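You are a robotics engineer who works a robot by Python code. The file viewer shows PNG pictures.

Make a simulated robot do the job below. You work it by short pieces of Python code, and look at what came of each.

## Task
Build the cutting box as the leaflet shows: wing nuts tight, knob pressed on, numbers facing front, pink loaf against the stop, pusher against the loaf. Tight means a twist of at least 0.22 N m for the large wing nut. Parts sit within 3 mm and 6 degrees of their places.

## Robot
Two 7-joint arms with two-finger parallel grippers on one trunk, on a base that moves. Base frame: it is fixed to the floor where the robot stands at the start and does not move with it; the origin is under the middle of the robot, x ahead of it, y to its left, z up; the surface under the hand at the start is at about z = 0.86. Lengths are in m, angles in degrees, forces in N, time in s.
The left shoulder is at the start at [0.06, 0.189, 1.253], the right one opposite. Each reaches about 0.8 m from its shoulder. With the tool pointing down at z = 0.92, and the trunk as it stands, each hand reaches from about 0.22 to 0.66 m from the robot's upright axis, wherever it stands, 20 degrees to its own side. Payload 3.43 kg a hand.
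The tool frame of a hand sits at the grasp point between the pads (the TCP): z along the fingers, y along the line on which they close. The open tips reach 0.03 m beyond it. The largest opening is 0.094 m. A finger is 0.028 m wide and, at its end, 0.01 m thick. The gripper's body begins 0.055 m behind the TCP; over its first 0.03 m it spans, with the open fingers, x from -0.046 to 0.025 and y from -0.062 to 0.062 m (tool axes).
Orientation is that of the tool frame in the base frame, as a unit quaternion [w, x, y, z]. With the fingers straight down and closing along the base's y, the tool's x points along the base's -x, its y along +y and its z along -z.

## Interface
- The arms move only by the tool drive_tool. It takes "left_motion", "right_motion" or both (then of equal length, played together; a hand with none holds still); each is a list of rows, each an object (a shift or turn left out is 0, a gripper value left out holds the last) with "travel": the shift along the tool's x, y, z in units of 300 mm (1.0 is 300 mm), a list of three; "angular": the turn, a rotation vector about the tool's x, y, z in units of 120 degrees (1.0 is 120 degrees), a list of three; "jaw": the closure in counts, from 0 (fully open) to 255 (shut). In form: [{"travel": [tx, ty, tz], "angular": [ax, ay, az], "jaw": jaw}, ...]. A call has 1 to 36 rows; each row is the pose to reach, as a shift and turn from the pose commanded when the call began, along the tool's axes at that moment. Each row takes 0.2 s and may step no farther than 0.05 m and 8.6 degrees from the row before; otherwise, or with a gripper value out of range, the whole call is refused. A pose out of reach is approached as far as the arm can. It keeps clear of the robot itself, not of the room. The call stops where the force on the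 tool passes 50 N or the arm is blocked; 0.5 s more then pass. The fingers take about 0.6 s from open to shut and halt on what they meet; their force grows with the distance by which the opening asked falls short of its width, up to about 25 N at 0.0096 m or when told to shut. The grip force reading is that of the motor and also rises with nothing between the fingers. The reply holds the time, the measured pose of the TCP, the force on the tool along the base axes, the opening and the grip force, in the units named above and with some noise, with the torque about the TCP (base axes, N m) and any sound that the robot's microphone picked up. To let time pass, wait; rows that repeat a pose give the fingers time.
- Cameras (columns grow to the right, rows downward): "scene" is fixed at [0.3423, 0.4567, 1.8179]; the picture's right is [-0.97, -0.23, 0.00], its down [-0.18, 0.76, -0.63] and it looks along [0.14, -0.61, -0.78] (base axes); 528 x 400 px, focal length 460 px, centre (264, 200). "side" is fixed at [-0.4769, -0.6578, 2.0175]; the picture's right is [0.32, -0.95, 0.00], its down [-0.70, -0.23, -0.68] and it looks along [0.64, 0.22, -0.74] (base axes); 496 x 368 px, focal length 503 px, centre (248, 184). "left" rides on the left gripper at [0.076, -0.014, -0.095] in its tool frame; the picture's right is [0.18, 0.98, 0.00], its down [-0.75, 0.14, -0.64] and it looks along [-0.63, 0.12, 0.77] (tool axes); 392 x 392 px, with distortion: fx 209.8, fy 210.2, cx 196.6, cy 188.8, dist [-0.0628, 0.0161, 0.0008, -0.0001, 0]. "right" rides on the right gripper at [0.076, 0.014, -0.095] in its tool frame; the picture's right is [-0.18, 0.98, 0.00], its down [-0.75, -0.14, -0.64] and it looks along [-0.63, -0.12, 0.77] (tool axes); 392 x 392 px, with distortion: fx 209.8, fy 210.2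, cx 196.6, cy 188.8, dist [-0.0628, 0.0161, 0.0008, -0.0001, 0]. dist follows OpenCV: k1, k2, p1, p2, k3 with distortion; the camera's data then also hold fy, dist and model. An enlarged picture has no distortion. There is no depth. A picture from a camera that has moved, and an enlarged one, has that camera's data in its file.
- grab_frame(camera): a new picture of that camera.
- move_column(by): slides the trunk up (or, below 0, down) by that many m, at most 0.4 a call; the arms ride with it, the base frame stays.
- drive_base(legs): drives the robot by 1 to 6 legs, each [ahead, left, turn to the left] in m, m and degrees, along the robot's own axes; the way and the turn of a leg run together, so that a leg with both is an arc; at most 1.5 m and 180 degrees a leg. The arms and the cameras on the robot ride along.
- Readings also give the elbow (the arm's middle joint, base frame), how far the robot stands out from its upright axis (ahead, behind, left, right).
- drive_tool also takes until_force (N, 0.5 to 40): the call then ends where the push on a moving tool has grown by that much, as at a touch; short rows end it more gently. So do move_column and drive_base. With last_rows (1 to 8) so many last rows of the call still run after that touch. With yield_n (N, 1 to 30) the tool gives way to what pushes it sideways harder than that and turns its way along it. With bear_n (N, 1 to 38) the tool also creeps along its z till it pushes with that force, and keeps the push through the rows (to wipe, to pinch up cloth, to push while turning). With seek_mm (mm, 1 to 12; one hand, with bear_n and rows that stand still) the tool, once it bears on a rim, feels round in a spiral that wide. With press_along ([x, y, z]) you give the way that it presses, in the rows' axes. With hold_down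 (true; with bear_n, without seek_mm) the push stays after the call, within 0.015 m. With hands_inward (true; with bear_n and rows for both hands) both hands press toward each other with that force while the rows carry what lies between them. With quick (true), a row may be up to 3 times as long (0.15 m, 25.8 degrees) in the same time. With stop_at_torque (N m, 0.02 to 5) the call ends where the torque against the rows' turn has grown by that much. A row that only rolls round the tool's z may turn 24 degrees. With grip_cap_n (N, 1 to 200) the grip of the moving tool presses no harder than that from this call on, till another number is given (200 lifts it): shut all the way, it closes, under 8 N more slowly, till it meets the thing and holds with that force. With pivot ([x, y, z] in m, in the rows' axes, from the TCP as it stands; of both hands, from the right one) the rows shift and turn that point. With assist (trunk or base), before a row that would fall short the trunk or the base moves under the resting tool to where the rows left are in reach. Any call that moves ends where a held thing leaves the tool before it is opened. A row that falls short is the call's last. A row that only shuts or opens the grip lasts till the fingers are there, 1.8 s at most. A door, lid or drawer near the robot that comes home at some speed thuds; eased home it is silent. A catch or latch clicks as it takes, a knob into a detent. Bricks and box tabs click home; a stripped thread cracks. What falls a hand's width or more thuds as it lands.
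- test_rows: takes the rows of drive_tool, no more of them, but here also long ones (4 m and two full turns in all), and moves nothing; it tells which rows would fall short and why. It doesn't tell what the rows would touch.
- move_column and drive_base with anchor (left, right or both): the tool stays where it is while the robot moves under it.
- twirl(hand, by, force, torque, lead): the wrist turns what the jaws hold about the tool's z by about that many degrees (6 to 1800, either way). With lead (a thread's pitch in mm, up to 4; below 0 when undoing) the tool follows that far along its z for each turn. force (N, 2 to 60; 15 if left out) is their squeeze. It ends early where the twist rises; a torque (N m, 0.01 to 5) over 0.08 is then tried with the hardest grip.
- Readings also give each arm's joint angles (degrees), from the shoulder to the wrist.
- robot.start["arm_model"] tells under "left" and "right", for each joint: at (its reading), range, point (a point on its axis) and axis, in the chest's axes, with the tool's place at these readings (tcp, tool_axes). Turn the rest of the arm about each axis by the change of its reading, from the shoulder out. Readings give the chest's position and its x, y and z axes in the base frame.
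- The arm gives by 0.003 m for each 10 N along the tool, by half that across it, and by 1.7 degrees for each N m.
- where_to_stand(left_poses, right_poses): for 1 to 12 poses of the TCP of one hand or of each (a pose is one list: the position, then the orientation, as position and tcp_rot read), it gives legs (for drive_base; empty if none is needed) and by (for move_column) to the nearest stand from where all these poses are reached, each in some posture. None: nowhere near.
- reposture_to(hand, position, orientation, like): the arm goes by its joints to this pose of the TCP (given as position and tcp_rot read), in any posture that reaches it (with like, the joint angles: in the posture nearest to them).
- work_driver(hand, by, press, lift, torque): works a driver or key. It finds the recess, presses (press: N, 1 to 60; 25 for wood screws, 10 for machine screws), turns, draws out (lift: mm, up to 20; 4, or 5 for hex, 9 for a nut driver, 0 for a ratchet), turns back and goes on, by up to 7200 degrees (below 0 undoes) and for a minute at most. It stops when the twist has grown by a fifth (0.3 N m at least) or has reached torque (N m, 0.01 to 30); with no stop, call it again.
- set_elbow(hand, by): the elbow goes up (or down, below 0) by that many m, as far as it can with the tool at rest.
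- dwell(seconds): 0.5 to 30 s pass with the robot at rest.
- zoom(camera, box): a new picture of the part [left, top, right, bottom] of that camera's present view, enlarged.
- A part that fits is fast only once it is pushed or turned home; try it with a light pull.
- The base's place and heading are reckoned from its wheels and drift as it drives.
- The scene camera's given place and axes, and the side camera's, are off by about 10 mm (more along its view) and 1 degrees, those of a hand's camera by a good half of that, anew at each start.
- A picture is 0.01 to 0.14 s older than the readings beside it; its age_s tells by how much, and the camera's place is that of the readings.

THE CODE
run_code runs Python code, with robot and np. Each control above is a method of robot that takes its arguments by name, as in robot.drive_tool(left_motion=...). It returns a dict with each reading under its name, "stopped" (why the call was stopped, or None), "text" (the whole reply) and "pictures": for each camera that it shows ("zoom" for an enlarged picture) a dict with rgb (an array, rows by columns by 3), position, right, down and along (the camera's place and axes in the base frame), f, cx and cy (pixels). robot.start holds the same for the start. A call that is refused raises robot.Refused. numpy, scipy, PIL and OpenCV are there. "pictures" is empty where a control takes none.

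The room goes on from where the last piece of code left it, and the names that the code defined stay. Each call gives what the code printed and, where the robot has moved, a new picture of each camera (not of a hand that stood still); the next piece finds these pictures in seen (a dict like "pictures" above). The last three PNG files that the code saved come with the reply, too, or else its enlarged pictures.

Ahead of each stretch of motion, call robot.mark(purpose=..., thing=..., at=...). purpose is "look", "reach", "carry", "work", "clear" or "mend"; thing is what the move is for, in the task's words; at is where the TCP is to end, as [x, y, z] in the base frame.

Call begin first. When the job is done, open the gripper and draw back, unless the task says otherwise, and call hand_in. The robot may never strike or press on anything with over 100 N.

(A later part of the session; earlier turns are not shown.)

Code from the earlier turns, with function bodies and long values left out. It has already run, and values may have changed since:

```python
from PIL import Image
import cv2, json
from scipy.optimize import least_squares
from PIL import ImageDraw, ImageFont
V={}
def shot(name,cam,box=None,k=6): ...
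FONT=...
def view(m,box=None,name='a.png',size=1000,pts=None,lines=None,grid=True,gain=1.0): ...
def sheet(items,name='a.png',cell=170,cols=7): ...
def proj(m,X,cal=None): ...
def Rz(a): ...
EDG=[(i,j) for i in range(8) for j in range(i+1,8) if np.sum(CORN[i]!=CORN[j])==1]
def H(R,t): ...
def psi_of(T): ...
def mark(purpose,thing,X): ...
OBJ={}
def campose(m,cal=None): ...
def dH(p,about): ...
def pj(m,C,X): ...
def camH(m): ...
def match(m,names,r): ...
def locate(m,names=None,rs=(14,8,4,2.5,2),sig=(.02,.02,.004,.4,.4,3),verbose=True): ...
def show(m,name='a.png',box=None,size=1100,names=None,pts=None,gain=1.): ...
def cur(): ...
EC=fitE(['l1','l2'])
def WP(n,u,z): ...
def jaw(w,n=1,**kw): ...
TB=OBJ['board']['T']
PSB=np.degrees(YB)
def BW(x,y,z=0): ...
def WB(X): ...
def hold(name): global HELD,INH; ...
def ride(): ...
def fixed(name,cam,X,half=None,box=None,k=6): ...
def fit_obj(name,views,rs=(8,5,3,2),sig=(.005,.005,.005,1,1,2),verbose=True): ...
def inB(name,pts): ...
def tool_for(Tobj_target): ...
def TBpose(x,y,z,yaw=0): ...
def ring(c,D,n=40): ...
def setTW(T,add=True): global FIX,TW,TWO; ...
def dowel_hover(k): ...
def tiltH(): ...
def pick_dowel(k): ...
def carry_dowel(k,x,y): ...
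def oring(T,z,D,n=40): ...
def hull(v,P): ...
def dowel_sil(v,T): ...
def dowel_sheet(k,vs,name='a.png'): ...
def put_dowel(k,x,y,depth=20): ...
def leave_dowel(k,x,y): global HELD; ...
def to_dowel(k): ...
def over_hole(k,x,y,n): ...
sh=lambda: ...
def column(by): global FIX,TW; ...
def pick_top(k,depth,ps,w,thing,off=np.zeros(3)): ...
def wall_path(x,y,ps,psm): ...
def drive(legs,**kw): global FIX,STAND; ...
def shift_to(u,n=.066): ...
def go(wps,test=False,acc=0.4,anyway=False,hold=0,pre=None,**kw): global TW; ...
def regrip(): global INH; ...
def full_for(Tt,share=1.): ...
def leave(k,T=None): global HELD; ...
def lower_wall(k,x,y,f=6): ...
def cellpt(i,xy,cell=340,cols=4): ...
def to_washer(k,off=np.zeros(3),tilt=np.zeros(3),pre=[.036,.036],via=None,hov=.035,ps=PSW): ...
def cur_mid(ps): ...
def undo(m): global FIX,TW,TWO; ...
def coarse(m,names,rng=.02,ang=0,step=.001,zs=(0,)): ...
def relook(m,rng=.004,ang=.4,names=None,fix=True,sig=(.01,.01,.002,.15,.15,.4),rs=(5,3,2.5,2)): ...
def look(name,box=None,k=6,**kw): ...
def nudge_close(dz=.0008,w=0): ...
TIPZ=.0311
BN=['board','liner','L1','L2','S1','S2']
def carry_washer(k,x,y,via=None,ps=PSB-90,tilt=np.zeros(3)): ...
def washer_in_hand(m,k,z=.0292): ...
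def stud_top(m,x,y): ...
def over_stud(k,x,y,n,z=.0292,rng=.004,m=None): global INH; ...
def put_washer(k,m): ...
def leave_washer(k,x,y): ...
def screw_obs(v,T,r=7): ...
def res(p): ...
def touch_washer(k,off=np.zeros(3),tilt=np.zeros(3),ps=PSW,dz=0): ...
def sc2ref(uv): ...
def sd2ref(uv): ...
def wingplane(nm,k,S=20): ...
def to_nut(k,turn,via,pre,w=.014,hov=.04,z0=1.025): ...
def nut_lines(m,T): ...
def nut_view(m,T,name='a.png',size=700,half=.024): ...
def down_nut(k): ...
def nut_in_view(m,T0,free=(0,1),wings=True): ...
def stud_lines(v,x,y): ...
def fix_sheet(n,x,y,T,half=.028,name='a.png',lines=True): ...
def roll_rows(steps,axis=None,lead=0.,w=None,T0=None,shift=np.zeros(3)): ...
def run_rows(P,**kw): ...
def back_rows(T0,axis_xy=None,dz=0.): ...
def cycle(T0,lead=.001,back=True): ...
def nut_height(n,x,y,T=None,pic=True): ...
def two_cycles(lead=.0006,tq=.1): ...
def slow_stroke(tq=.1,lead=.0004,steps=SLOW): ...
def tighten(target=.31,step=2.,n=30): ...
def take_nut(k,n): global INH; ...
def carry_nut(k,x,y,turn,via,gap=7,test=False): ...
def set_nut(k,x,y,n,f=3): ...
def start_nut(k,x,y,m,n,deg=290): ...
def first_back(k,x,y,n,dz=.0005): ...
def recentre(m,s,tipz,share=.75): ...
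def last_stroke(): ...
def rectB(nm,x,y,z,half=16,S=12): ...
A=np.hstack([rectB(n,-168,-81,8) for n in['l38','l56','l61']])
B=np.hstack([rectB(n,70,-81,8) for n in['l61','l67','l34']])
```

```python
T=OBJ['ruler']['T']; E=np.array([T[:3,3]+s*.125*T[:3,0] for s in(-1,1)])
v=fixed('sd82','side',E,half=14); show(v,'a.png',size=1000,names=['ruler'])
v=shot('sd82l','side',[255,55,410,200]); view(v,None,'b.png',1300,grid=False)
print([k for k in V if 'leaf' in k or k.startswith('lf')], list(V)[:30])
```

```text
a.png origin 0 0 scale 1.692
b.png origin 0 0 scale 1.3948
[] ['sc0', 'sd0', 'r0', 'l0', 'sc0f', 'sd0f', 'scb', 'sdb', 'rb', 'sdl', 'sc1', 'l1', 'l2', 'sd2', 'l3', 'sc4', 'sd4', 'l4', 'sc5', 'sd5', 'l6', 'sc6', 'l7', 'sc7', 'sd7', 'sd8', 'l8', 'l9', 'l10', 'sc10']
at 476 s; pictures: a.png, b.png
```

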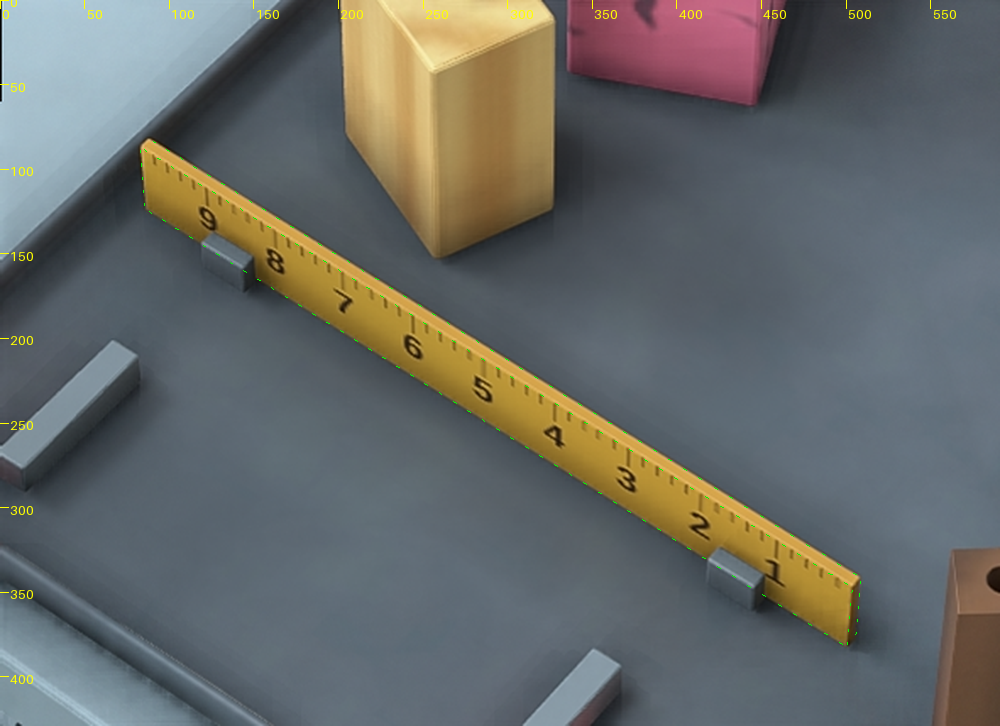

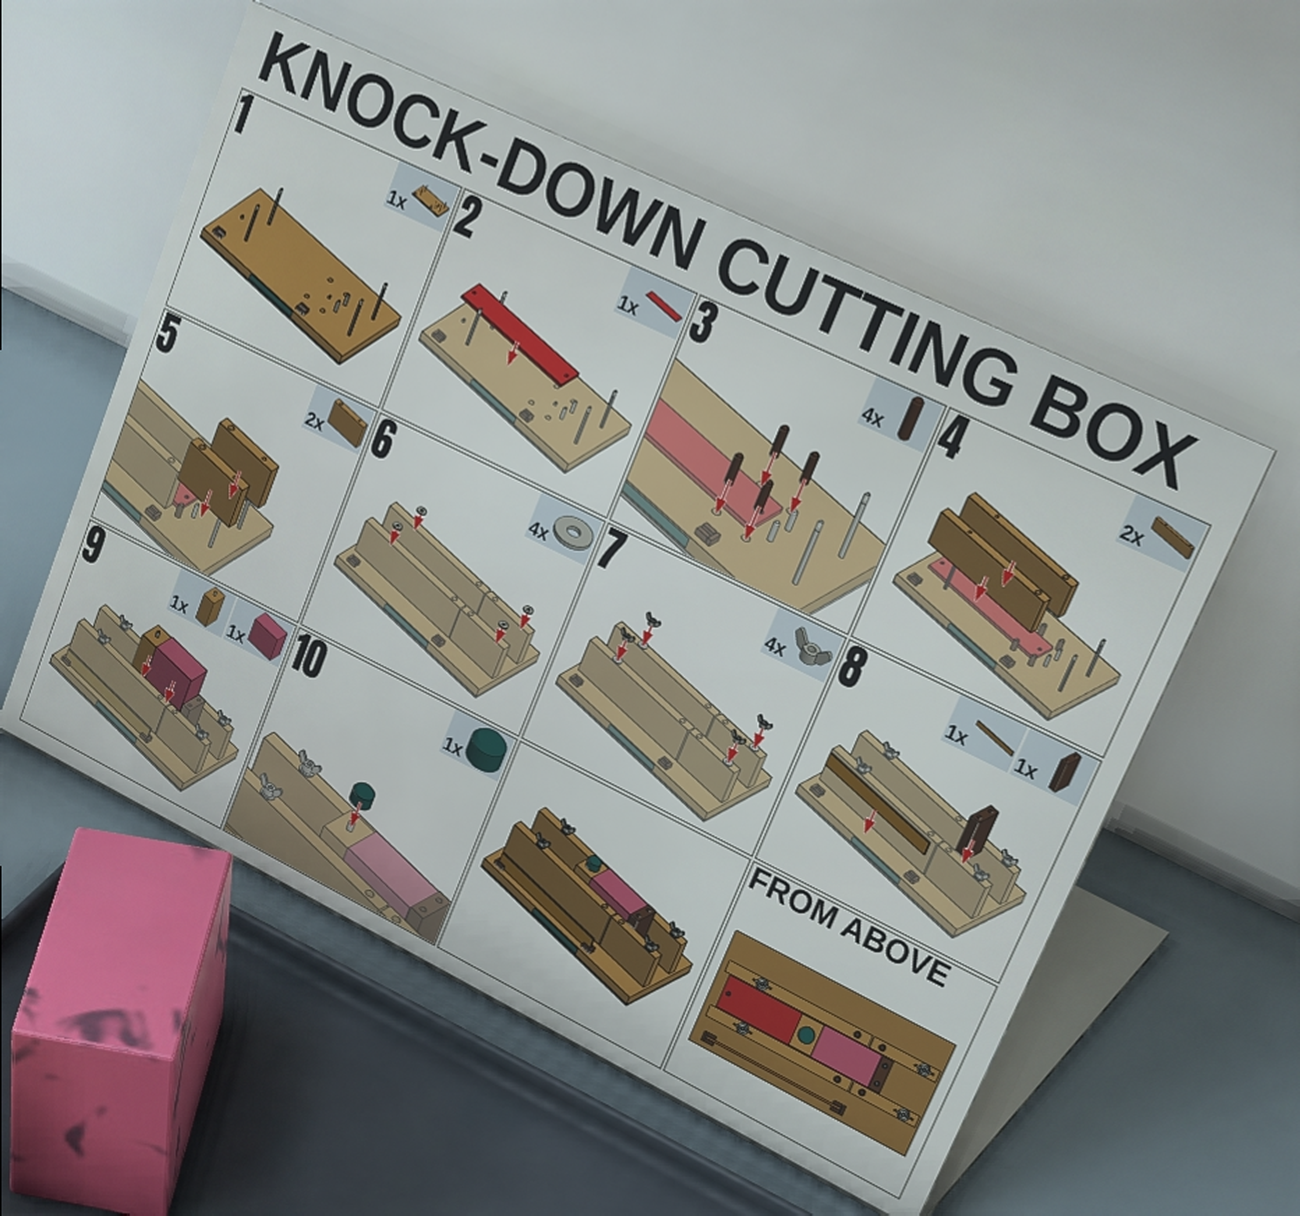

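```python
p0=cur()[:3,3]; T=OBJ['ruler']['T']; c=T[:3,3]; ps=psi_of(T)+180; RD=.018
mark('reach','ruler',c+[0,0,TIPZ-RD])
go([dict(p=np.r_[p0[:2],1.04],w=.018,v=.8,b=.015),dict(p=WP(.52,-.10,1.045),psi=(ps+96)/2,b=.1),dict(p=np.r_[c[:2],1.02],psi=ps,b=.04),dict(p=c+[0,0,TIPZ+.01],psi=ps,v=.7)],pre=[.018])
m=look('l83',rng=.006); show(m,'a.png',size=1100)
```

```text
t 480.7 stop: None | W [ 0.3428 -0.3798  0.9326] psi 70.83 read-W mm [-0.5  1.4  2.8] 0.15 tilt [-0.46 -0.34] 
   F [-0.3, -0.4, 0.0] M [-0.01, -0.04, 0.01] w 0.018 g 0.1 | J [28.2, 35.4, 49.2, 92.2, 8.0, 3.0, -45.2] chest z 1.2986
  coarse 3.47 [-0.0015  0.0015  0.002   0.    ]
  locate l83 n 128 med 0.26 in 0.83 shift mm [ 0.13 -0.12 -0.23] deg [-0.02  0.05  0.13] sd mm [0.17 0.2  0.1 ] {'pusher': (53, 0.58), 'ruler': (75, 0.23)}
  tool [ 0.3415 -0.3785  0.9344] psi 71.11 tilt [-0.51 -0.36] | vs expected mm [-1.28  1.33  1.81] 0.27
a.png origin 0 0 scale 0.4409
at 481 s; pictures: scene, left, side, a.png
```

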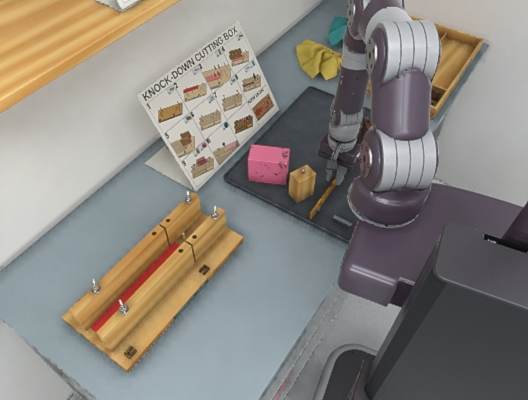

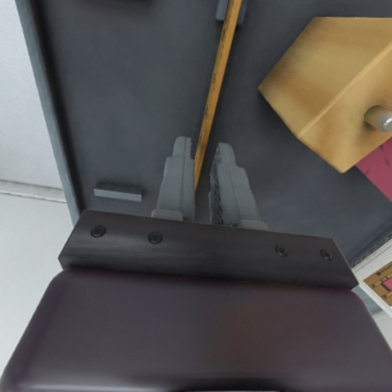

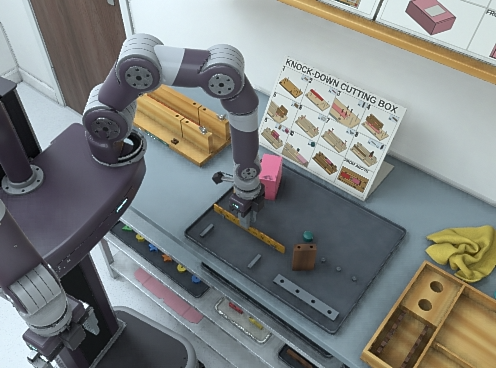

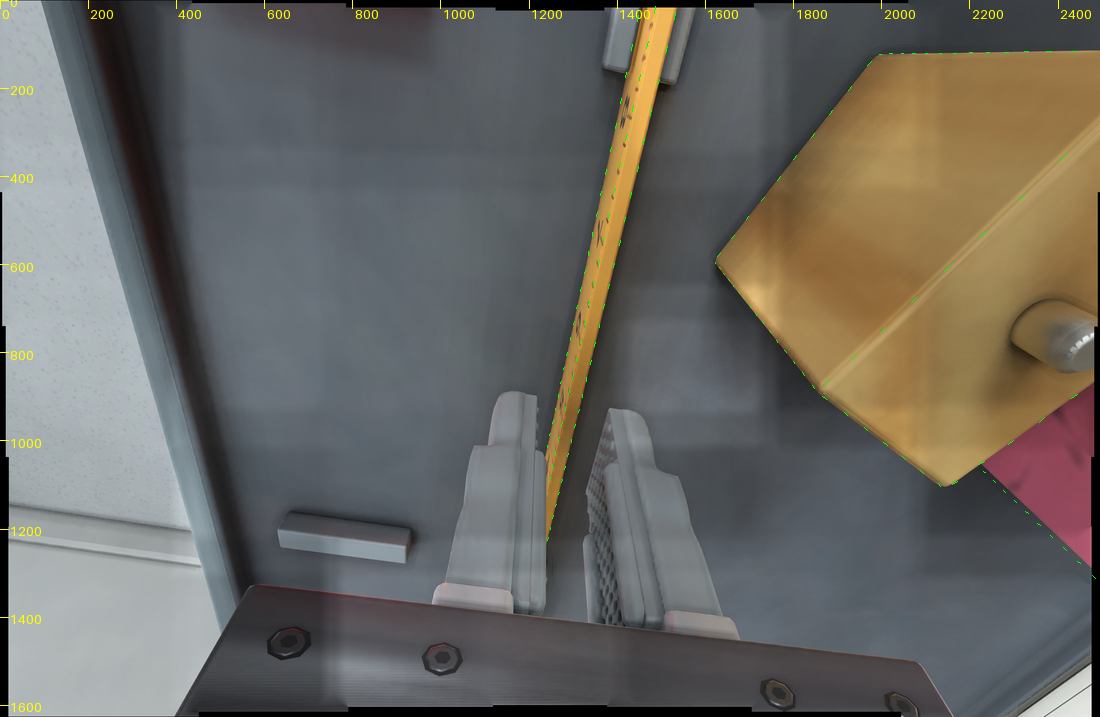

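```python
g=c+[0,0,TIPZ-RD]; go([dict(p=g+[0,0,.02],psi=ps,b=.004,v=.3),dict(p=g,psi=ps,v=.3)])
m=look('l84',rng=.002); I0=np.linalg.inv(m['T'])@OBJ['ruler']['T']; print(I0[:3,3]*1000,psi_of(I0))
if abs(I0[1,3])<.0012: jaw(0); hold('ruler'); m=look('l85',rng=.002); show(m,'a.png',size=1100)
```

```text
t 481.7 stop: None | W [ 0.3428 -0.3798  0.9046] psi 70.83 read-W mm [-1.3 -0.3  1.4] 0.11 tilt [-0.28 -0.2 ] 
   F [0.4, 0.7, 0.4] M [-0.03, 0.01, 0.02] w 0.018 g 0.1 | J [28.2, 39.7, 52.4, 85.5, 10.3, 2.4, -47.4] chest z 1.2986
  coarse 3.46 [-0.001   0.0005  0.001   0.    ]
  locate l84 n 117 med 0.39 in 0.85 shift mm [ 0.14 -0.17 -0.04] deg [-0.07  0.17  0.2 ] sd mm [0.14 0.15 0.12] {'pusher': (47, 0.45), 'loaf': (1, 1.29), 'ruler': (69, 0.27)}
  tool [ 0.3419 -0.3797  0.9057] psi 71.14 tilt [-0.44 -0.27] | vs expected mm [-0.88  0.17  1.08] 0.31
[ 0.2209  0.9715 14.172 ] -179.6950991032129
t 482.3 stop: None | W [ 0.3419 -0.3797  0.9057] psi 70.80 read-W mm [ 0.2 -0.2  0.3] 0.01 tilt [-0.28 -0.2 ] 
   F [0.4, -0.6, -0.5] M [0.01, -0.07, -0.05] w 0.0029 g 24.8 | J [28.2, 39.8, 52.2, 85.6, 10.1, 2.3, -47.4] chest z 1.2986
in hand [ 0.1269  0.8885 14.1786]
  coarse 3.56 [ 0.   0.   0.  -0.4]
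  locate l85 n 37 med 0.22 in 0.84 shift mm [0.18 0.05 0.09] deg [-0.04  0.05  0.02] sd mm [0.17 0.22 0.17] {'pusher': (36, 0.22), 'loaf': (1, 0.06)}
  tool [ 0.3418 -0.3792  0.9058] psi 70.43 tilt [-0.33 -0.24] | vs expected mm [-0.16  0.43  0.16] -0.37
a.png origin 0 0 scale 0.4409
at 482 s; pictures: scene, left, side, a.png
```

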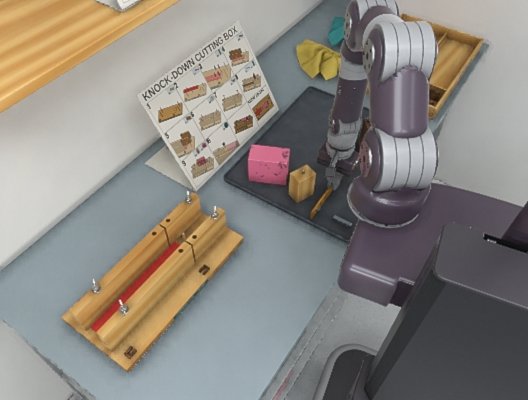

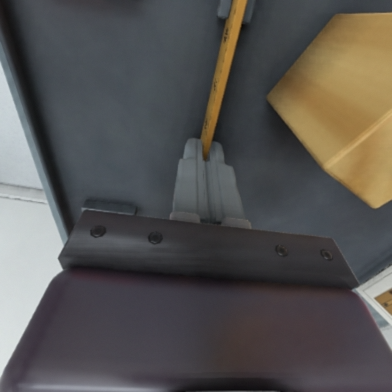

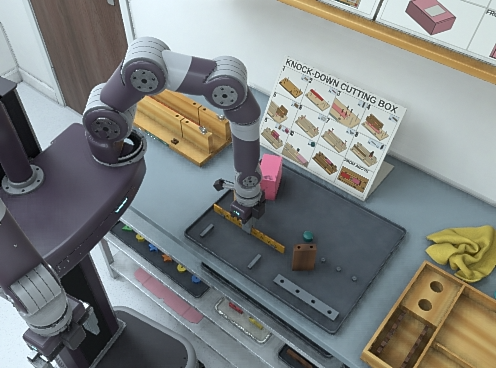

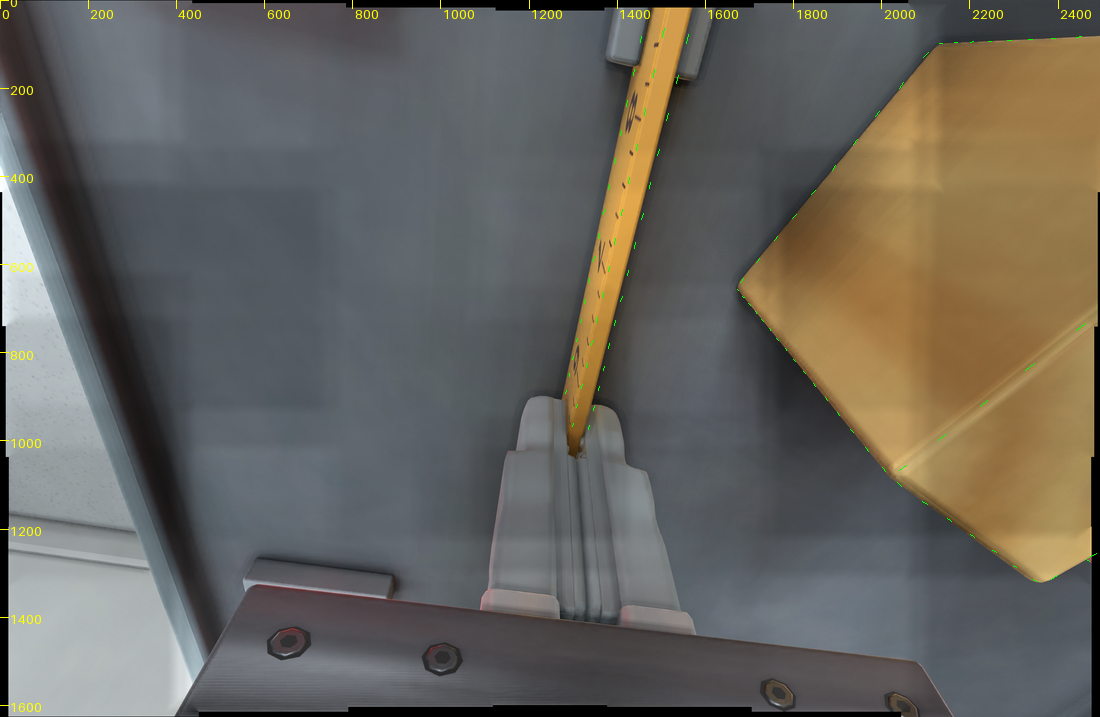

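```python
INH=H(np.diag([-1.,1,-1]),[.0002,0,.0143]); ride()
RX,RY=-49.9,-81.9
p0=cur()[:3,3]; t,ps=tool_for(TBpose(RX,RY,28+15)); print(WB(t),ps); mark('carry','ruler',t-[0,0,.015])
go([dict(p=p0+[0,0,.015],v=.2,b=.004),dict(p=np.r_[p0[:2],1.025],b=.03),dict(p=WP(.52,.03,1.035),b=.1),dict(p=np.r_[t[:2],1.02],psi=ps,b=.035),dict(p=t,psi=ps,v=.5)])
m=look('l86',names=BN,rng=.006); show(m,'a.png',size=1100); print(inB('ruler',[(-117,0,-28),(117,0,-28)]))
v=fixed('sc86','scene',np.array([BW(-185,-82,0),BW(85,-82,40)]),half=10); show(v,'b.png',size=1100,names=BN+['ruler'])
```

```text
[-49.7 -81.9  57.3] 69.0981622217776
t 487.0 stop: None | W [0.6413 0.0725 0.939 ] psi 69.10 read-W mm [ 2.2  0.7 -4.7] 0.09 tilt [-0.51 -0.08] 
   F [0.4, 0.3, -0.8] M [0.02, -0.03, 0.02] w 0.003 g 24.9 | J [122.2, 50.7, 36.6, 68.3, -0.3, 24.9, -132.4] chest z 1.2994
  coarse 2.47 [ 0.     0.002 -0.004 -0.4  ]
  locate l86 n 45 med 0.77 in 0.62 shift mm [ 0.21 -0.19 -0.57] deg [-0.02 -0.01  0.2 ] sd mm [0.26 0.22 0.18] {'board': (5, 0.74), 'L1': (10, 0.58), 'L2': (30, 1.03)}
  tool [0.6418 0.0746 0.9344] psi 68.99 tilt [-0.5  -0.09] | vs expected mm [ 0.54  2.13 -4.55] -0.10
a.png origin 0 0 scale 0.4409
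[[-168.89  -82.26    9.91]
 [  65.11  -82.68   10.99]]
b.png origin 0 0 scale 1.5027
at 487 s; pictures: scene, left, side, a.png, b.png
```

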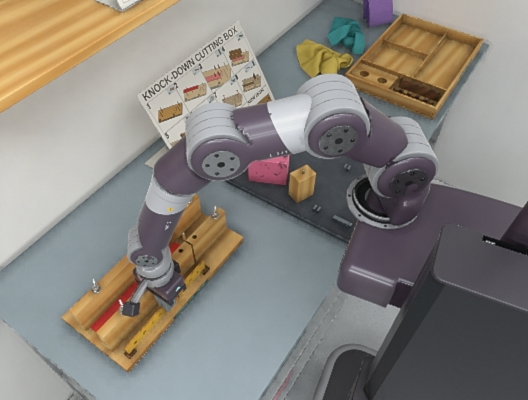

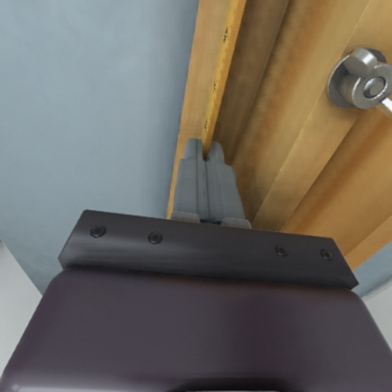

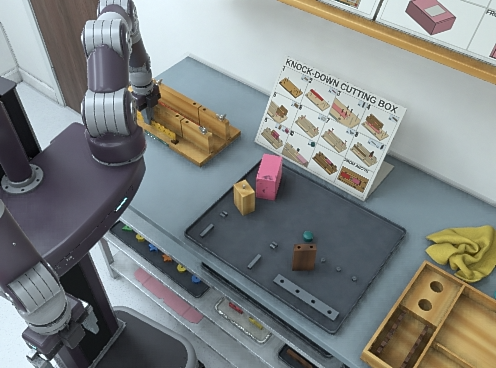

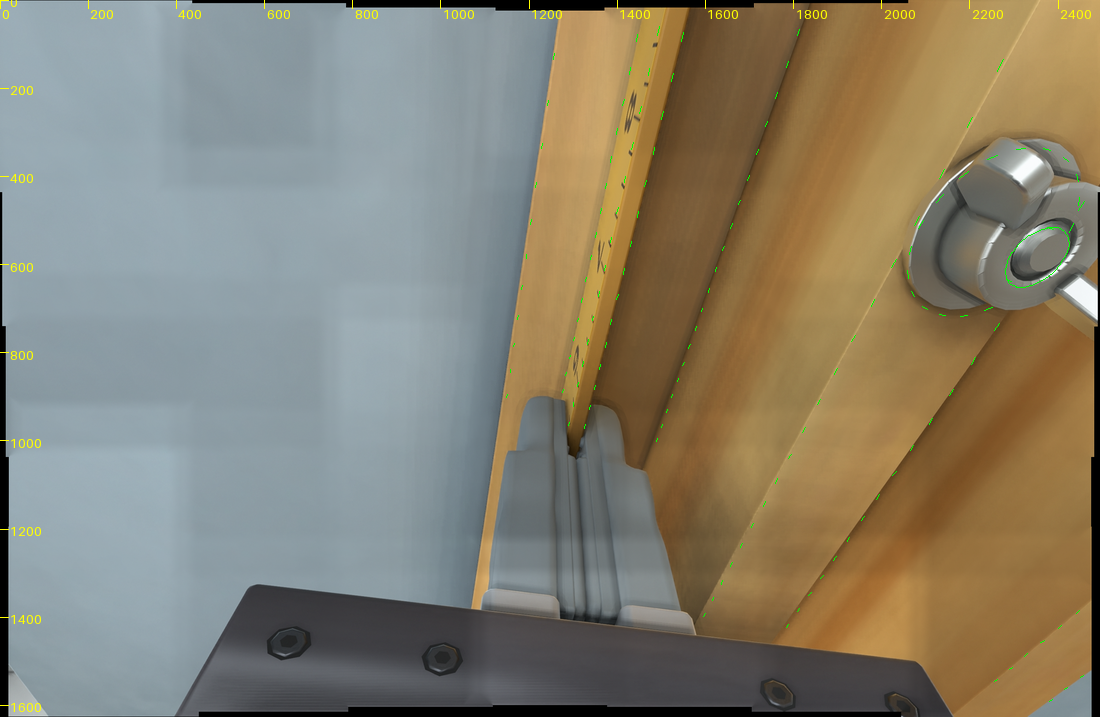

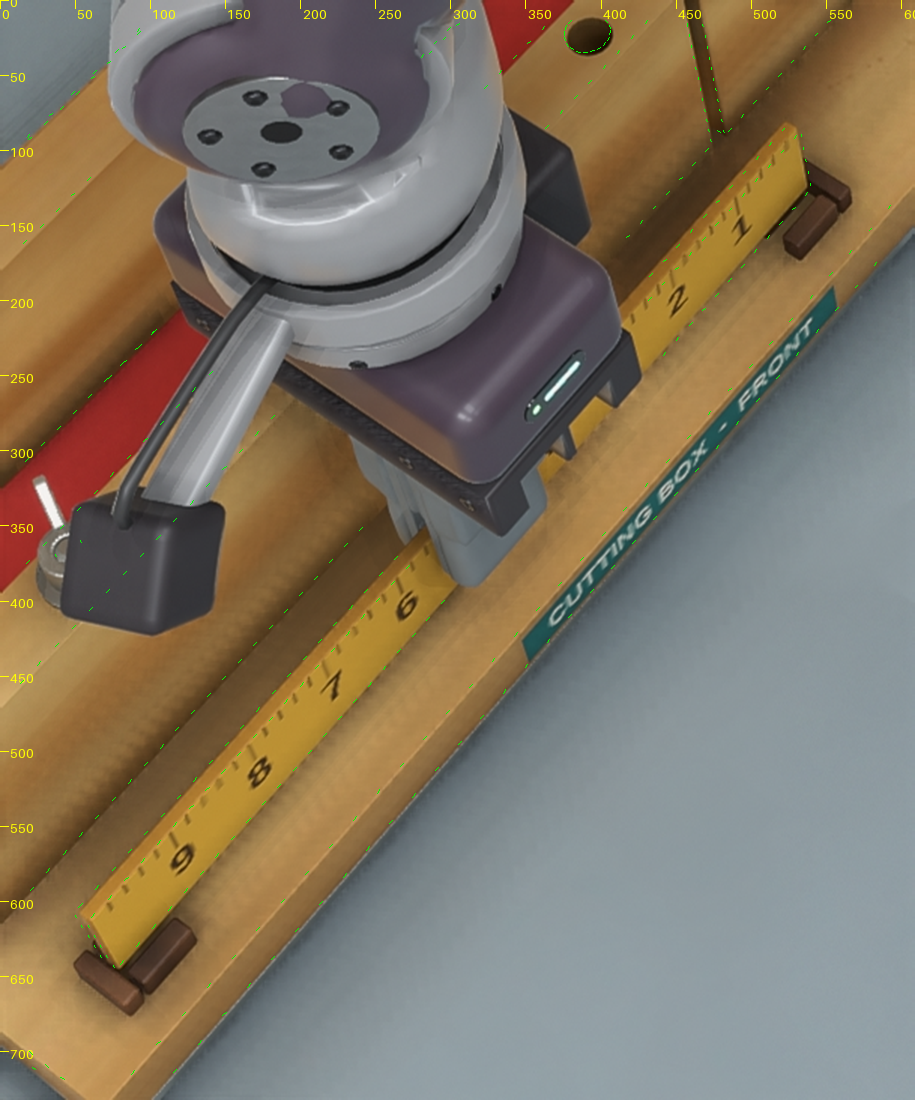

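```python
GROUP=BN+['D1','D2','D3','D4','W1','W2','W3','W4','N1','N2','N3','N4']
def fit_board(views,apply=True):
    global TB,PSB
    ab=BW(0,0,0); tot=np.eye(4); T00={k:OBJ[k]['T'].copy() for k in GROUP}; TB0=TB.copy()
    for r in(4,2.5,2):
        D=[(V[v],camH(V[v]),x) for v in views for x in match(V[v],BN,r) if len(x[1])]
        def dd(p): return dH(np.r_[p[0],p[1],0,0,0,p[2]],ab)
        def res(p):
            M=dd(p); e=np.concatenate([((pj(m_,C,x[2]@M[:3,:3].T+M[:3,3])-x[3])*x[4]).sum(1) for m_,C,x in D]); return np.sign(e)*.5*np.sqrt(np.log1p((e/.5)**2))
        s=least_squares(res,np.zeros(3),x_scale=1e-3); M=dd(s.x); tot=M@tot
        for k in GROUP: OBJ[k]['T']=M@OBJ[k]['T']
    print('  board moved mm',((tot@TB0)[:3,3]-TB0[:3,3])*1000,'deg %.3f'%psi_of(tot),'n',len(s.fun),'med %.2f'%np.median(np.abs(s.fun)))
    if apply: TB=tot@TB0; PSB=psi_of(TB)
    else:
        for k in GROUP: OBJ[k]['T']=T00[k]
    return tot
CORN=np.array([BW(x,y,z) for x in(-200,200) for y in(-100,100) for z in(0,90)])
fixed('sc86w','scene',CORN,half=5); fixed('sd86w','side',CORN,half=5)
print('as first measured:'); fit_board(['sc61'],apply=False); fit_board(['sc86w'],apply=False); fit_board(['sd86w'],apply=False)
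tot=fit_board(['sc86w','sd86w'])
Tm=tot@m['T']; setTW(Tm); OBJ['ruler']['T']=Tm@INH; print('hand cam:',inB('ruler',[(-124.8,0,-28),(124.8,0,-28)]))
for v in['sc86w','sd86w']: V[v]['tool']=Tm
fit_obj('ruler',['sc86w','sd86w'],rs=(3,2.5,2),sig=(.002,.002,.002,.3,.5,.5)); print('fixed:',inB('ruler',[(-124.8,0,-28),(124.8,0,-28),(0,0,0)]))
def clip_lines(v):
    L=[]
    for x0,x1,y0,y1 in[(-175,-159,-79.1,-73.6),(-175,-159,-90.2,-84.7),(-181,-176,-90.2,-73.6),(59,75,-79.1,-73.6),(59,75,-90.2,-84.7),(76.1,81,-90.2,-73.6)]:
        L.append(proj(v,np.array([BW(x,y,8) for x,y in[(x0,y0),(x1,y0),(x1,y1),(x0,y1),(x0,y0)]])))
    return L
def box_lines(v,k):
    T=OBJ[k]['T']; d=OBJ[k]['d']; C=np.array([[a*d[0]/2,b*d[1]/2,-c*d[2]] for c in(0,1) for a,b in[(-1,-1),(1,-1),(1,1),(-1,1)]])@T[:3,:3].T+T[:3,3]; uv=proj(v,C)
    return [uv[[0,1,2,3,0]],uv[[4,5,6,7,4]]]+[uv[[i,i+4]] for i in range(4)]
def ends_sheet(vs,name='a.png'):
    its=[]
    for vn,x in vs:
        v=V[vn]; X=BW(x,-82,16); P,R=campose(v); h=.024*v['f']/((X-P)@R[:,2]); its.append((v,vn,proj(v,X),h,[]))
    for vn,x in vs:
        v=V[vn]; X=BW(x,-82,16); P,R=campose(v); h=.024*v['f']/((X-P)@R[:,2]); its.append((v,vn,proj(v,X),h,clip_lines(v)+box_lines(v,'ruler')))
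    sheet(its,name,cell=420,cols=len(vs))
ends_sheet([('sc86w',-170),('sc86w',70),('sd86w',70)])
```

```text
as first measured:
  board moved mm [-0.2848  0.1086  0.    ] deg -0.012 n 131 med 0.26
  board moved mm [-1.1746  0.8429  0.    ] deg 0.083 n 118 med 0.40
  board moved mm [-1.2399  0.8483  0.    ] deg 0.042 n 170 med 0.35
  board moved mm [-1.1984  0.8454  0.    ] deg 0.069 n 287 med 0.38
hand cam: [[-176.69  -82.24    9.87]
 [  72.91  -82.7    11.03]]
  fit ruler shift mm [-0.27  0.12 -0.35] deg [-0.06  0.04  0.31] sd [0.99 1.73 1.  ] [('sc86w', 38, 0.82), ('sd86w', 43, 0.79)]
fixed: [[-176.67  -83.23    9.36]
 [  72.92  -82.33   10.84]
 [ -52.04  -82.56   38.1 ]]
at 487 s; pictures: a.png
```

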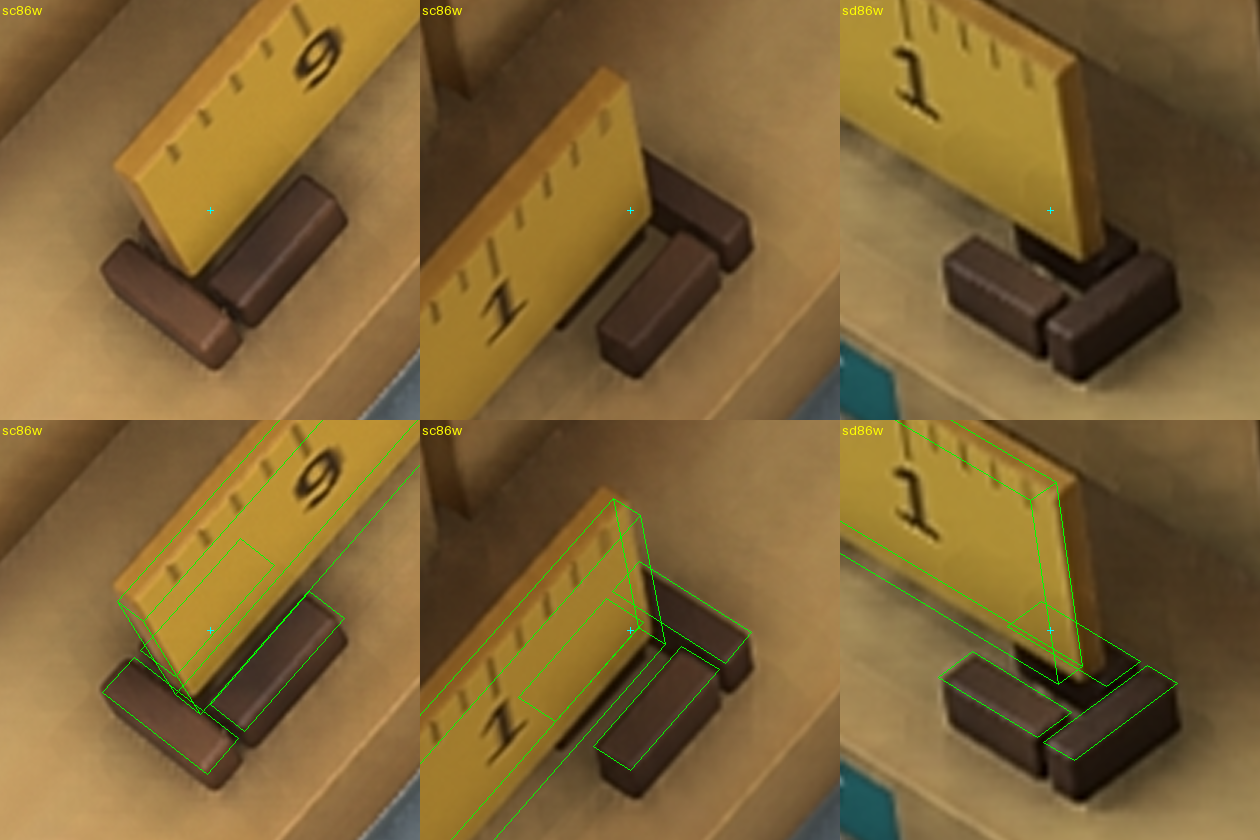

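```python
def cell2uv(vn,x,px,cell=420):
    v=V[vn]; X=BW(x,-82,16); P,R=campose(v); h=.024*v['f']/((X-P)@R[:,2]); return proj(v,X)+(np.array(px,float)%cell-cell/2)*2*h/cell
obs=[('sc86w',-170,(114,166),(-1,1,0)),('sc86w',-170,(135,182),(-1,-1,0)),('sc86w',-170,(194,277),(-1,-1,1)),
     ('sc86w',70,(604,67),(1,1,0)),('sc86w',70,(628,84),(1,-1,0)),('sc86w',70,(652,217),(1,-1,1)),
     ('sd86w',70,(1055,72),(1,-1,0)),('sd86w',70,(1078,58),(1,1,0)),('sd86w',70,(1083,262),(1,-1,1)),('sd86w',70,(1104,248),(1,1,1))]
T0=Tm@INH; d=OBJ['ruler']['d']
def res(p):
    T=dH(p,T0[:3,3])@T0; return np.r_[np.concatenate([proj(vn,T[:3,:3]@np.array([a*d[0]/2,b*d[1]/2,-c*d[2]])+T[:3,3])-cell2uv(vn,x,px) for vn,x,px,(a,b,c) in obs]),p[3:]/np.radians(.5)*.5]
s=least_squares(res,np.zeros(6),x_scale=1e-3); print(s.fun.round(1)); OBJ['ruler']['T']=dH(s.x,T0[:3,3])@T0; print(inB('ruler',[(-124.8,0,-28),(124.8,0,-28),(0,0,0)]))
fit_obj('ruler',['sc86w','sd86w'],rs=(2.5,2,1.5),sig=(.001,.001,.001,.3,.3,.3)); print('fixed:',inB('ruler',[(-124.8,0,-28),(124.8,0,-28),(0,0,0)]))
ends_sheet([('sc86w',-170),('sc86w',70),('sd86w',70)])
```

```text
[-0.9 -0.6  0.7  0.6 -0.2  0.6 -0.7 -0.1  0.4 -0.1  0.4 -0.9 -0.1  1.4  0.3  0.5 -0.7 -0.   0.1 -0.9  0.4 -0.   0.5]
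[[-176.    -81.67   10.45]
 [  73.6   -79.77    9.9 ]
 [ -51.14  -80.45   38.17]]
  fit ruler shift mm [-0.32  0.14 -0.55] deg [-0.02  0.    0.2 ] sd [0.62 0.94 0.69] [('sc86w', 42, 0.59), ('sd86w', 37, 0.8)]
fixed: [[-176.    -82.44    9.86]
 [  73.59  -79.69    9.4 ]
 [ -51.16  -80.8    37.63]]
at 487 s; pictures: a.png
```

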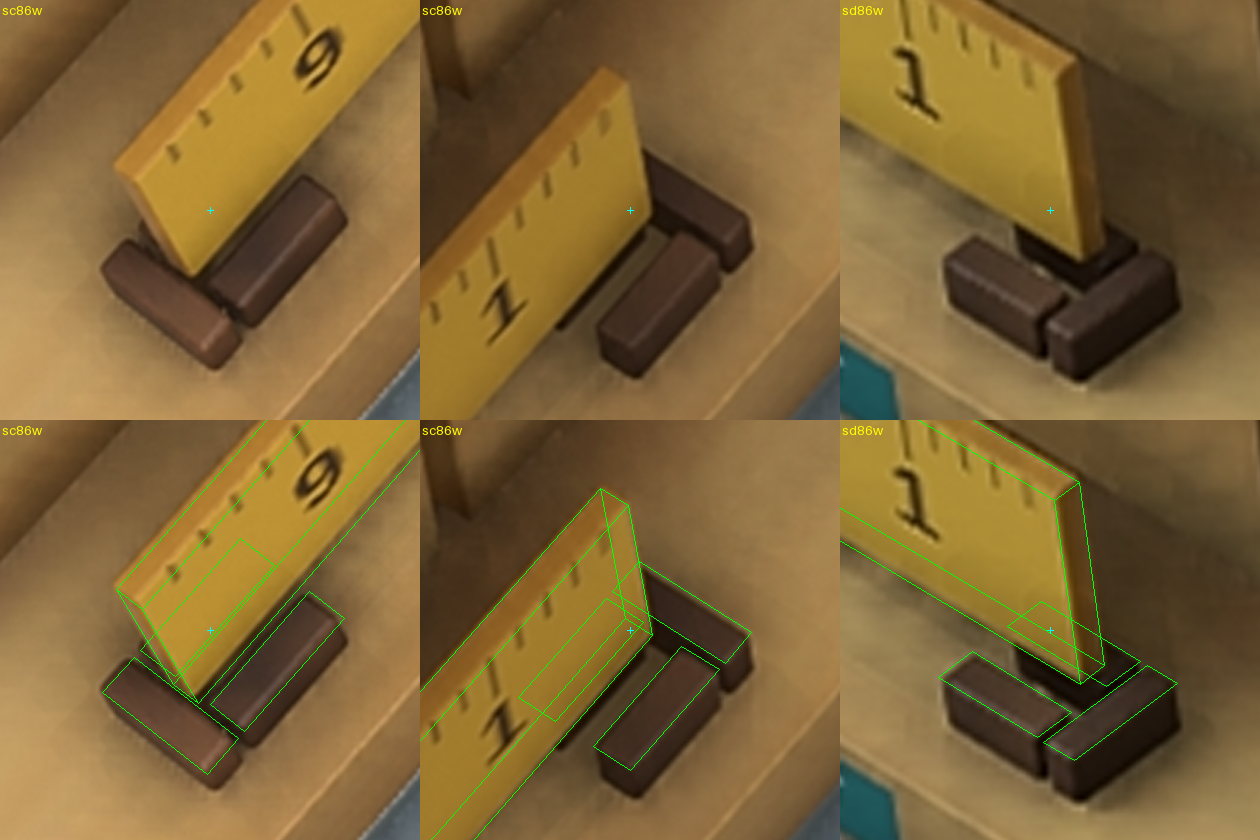

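```python
Tr_=dH(s.x,T0[:3,3])@T0; OBJ['ruler']['T']=Tr_.copy(); m['C']=Tr_@np.linalg.inv(INH)@EC
locate(m,BN,rs=(8,5,3,2),sig=(.002,.002,.001,.2,.2,.4)); Tm=m['C']@np.linalg.inv(EC); m['T']=Tm; OBJ['ruler']['T']=Tm@INH
print('hand cam:',inB('ruler',[(-124.8,0,-28),(124.8,0,-28),(0,0,0)]),np.degrees(Tm[:2,2]))
show(m,'a.png',size=1200,box=[900,0,2450,1400])
```

```text
locate l86 n 1 med 0.01 in 1.00 shift mm [ 0.17  0.39 -0.  ] deg [ 0.   -0.    0.02] sd mm [1.84 0.91 1.  ] {'board': (1, 0.01)}
hand cam: [[-176.44  -81.66   10.45]
 [  73.15  -79.69    9.88]
 [ -51.58  -80.4    38.16]] [-0.4808  0.319 ]
a.png origin 900 0 scale 0.7742
at 487 s; pictures: a.png
```

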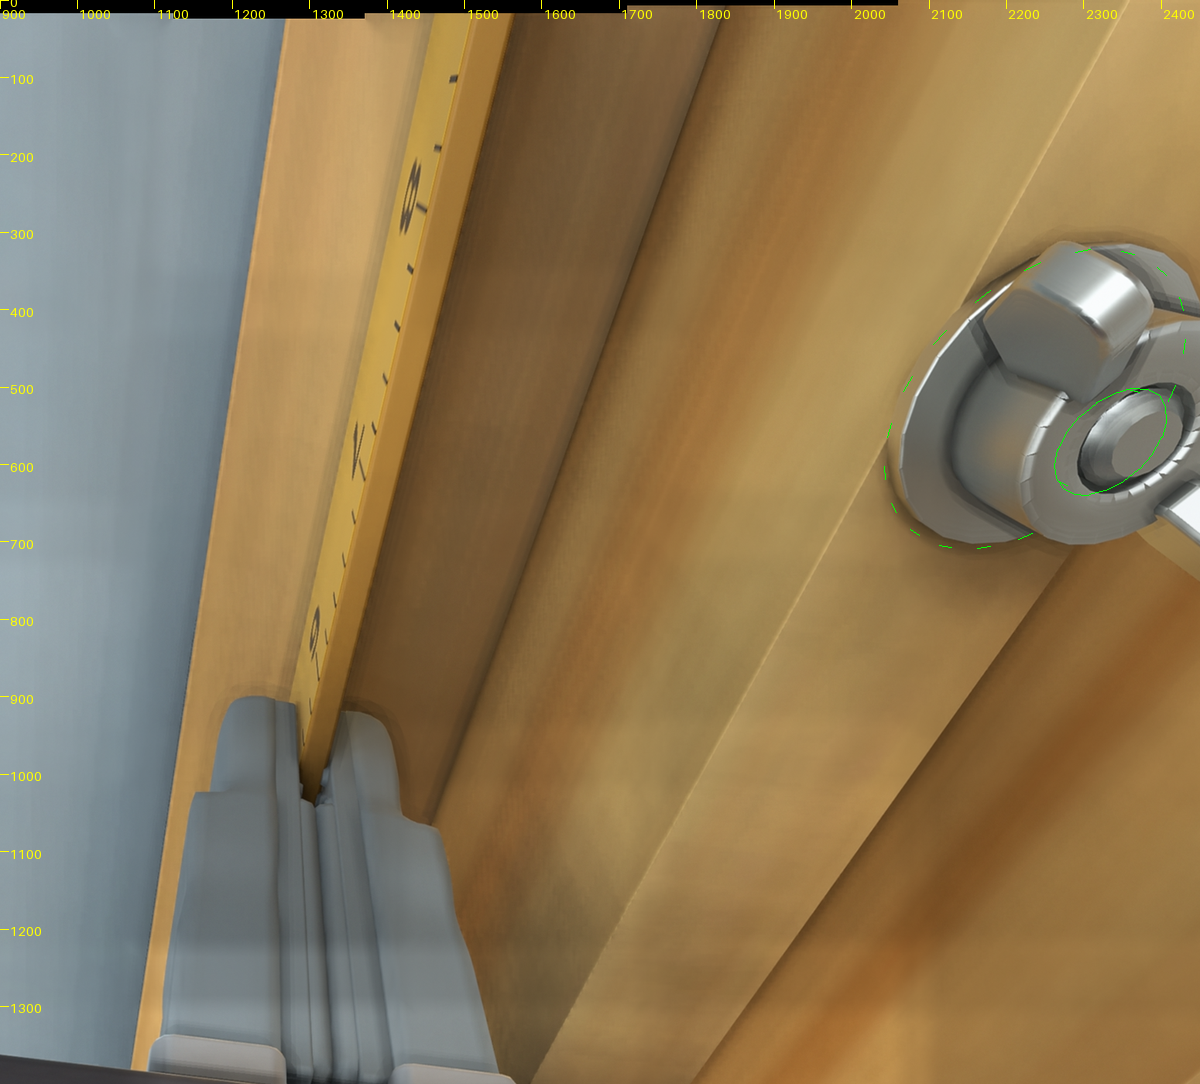

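```python
BCORN=CORN.copy(); print(EDG)
for cand in [np.array([[x,y,z] for x in(-.5,.5) for y in(-.5,.5) for z in(0,-1)]),np.array([[x,y,z] for z in(0,-1) for x,y in[(-.5,-.5),(.5,-.5),(.5,.5),(-.5,.5)]])]:
    if all((cand[i]!=cand[j]).sum()==1 for i,j in EDG): CORN=cand; print('ok',cand); break
tot2=fit_board(['sc86w'],apply=False); fit_board(['sd86w'],apply=False); tot2=fit_board(['sc86w','sd86w'])
OBJ['ruler']['T']=Tr_.copy(); fit_obj('ruler',['sc86w','sd86w'],rs=(3,2,1.5),sig=(.001,.001,.001,.3,.3,.3)); print('fixed:',inB('ruler',[(-124.8,0,-28),(124.8,0,-28),(0,0,0)])); Tfix=OBJ['ruler']['T'].copy()
ends_sheet([('sc86w',-170),('sc86w',70),('sd86w',70)],'b.png')
m['C']=Tfix@np.linalg.inv(INH)@EC
locate(m,BN,rs=(12,8,5,3,2),sig=(.002,.002,.001,.2,.2,.4)); Tm=m['C']@np.linalg.inv(EC); m['T']=Tm; OBJ['ruler']['T']=Tm@INH
print('hand cam:',inB('ruler',[(-124.8,0,-28),(124.8,0,-28),(0,0,0)]),np.degrees(Tm[:2,2]))
show(m,'a.png',size=1200,box=[900,0,2450,1400])
```

```text
[(0, 1), (0, 2), (0, 4), (1, 3), (1, 5), (2, 3), (2, 6), (3, 7), (4, 5), (4, 6), (5, 7), (6, 7)]
ok [[-0.5 -0.5  0. ]
 [-0.5 -0.5 -1. ]
 [-0.5  0.5  0. ]
 [-0.5  0.5 -1. ]
 [ 0.5 -0.5  0. ]
 [ 0.5 -0.5 -1. ]
 [ 0.5  0.5  0. ]
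 [ 0.5  0.5 -1. ]]
  board moved mm [ 0.2954 -0.2135  0.    ] deg -0.215 n 734 med 0.25
  board moved mm [0.3674 0.0456 0.    ] deg -0.226 n 723 med 0.25
  board moved mm [ 0.2771 -0.1556  0.    ] deg -0.230 n 1455 med 0.26
  fit ruler shift mm [ 0.02 -0.01 -0.17] deg [-0.19 -0.35  0.03] sd [0.15 0.14 0.32] [('sc86w', 114, 0.25), ('sd86w', 95, 0.22)]
fixed: [[-175.69  -82.54   10.16]
 [  73.89  -79.5     9.85]
 [ -50.87  -80.94   38.  ]]
  locate l86 n 80 med 0.32 in 0.86 shift mm [ 0.71  0.03 -0.44] deg [-0.05  0.32 -0.02] sd mm [0.22 0.15 0.15] {'board': (22, 0.25), 'L1': (9, 0.33), 'L2': (49, 0.5)}
hand cam: [[-175.54  -82.61    9.51]
 [  74.04  -79.66    9.9 ]
 [ -50.8   -80.91   37.71]] [-0.459   0.0742]
a.png origin 900 0 scale 0.7742
at 487 s; pictures: b.png, a.png
```

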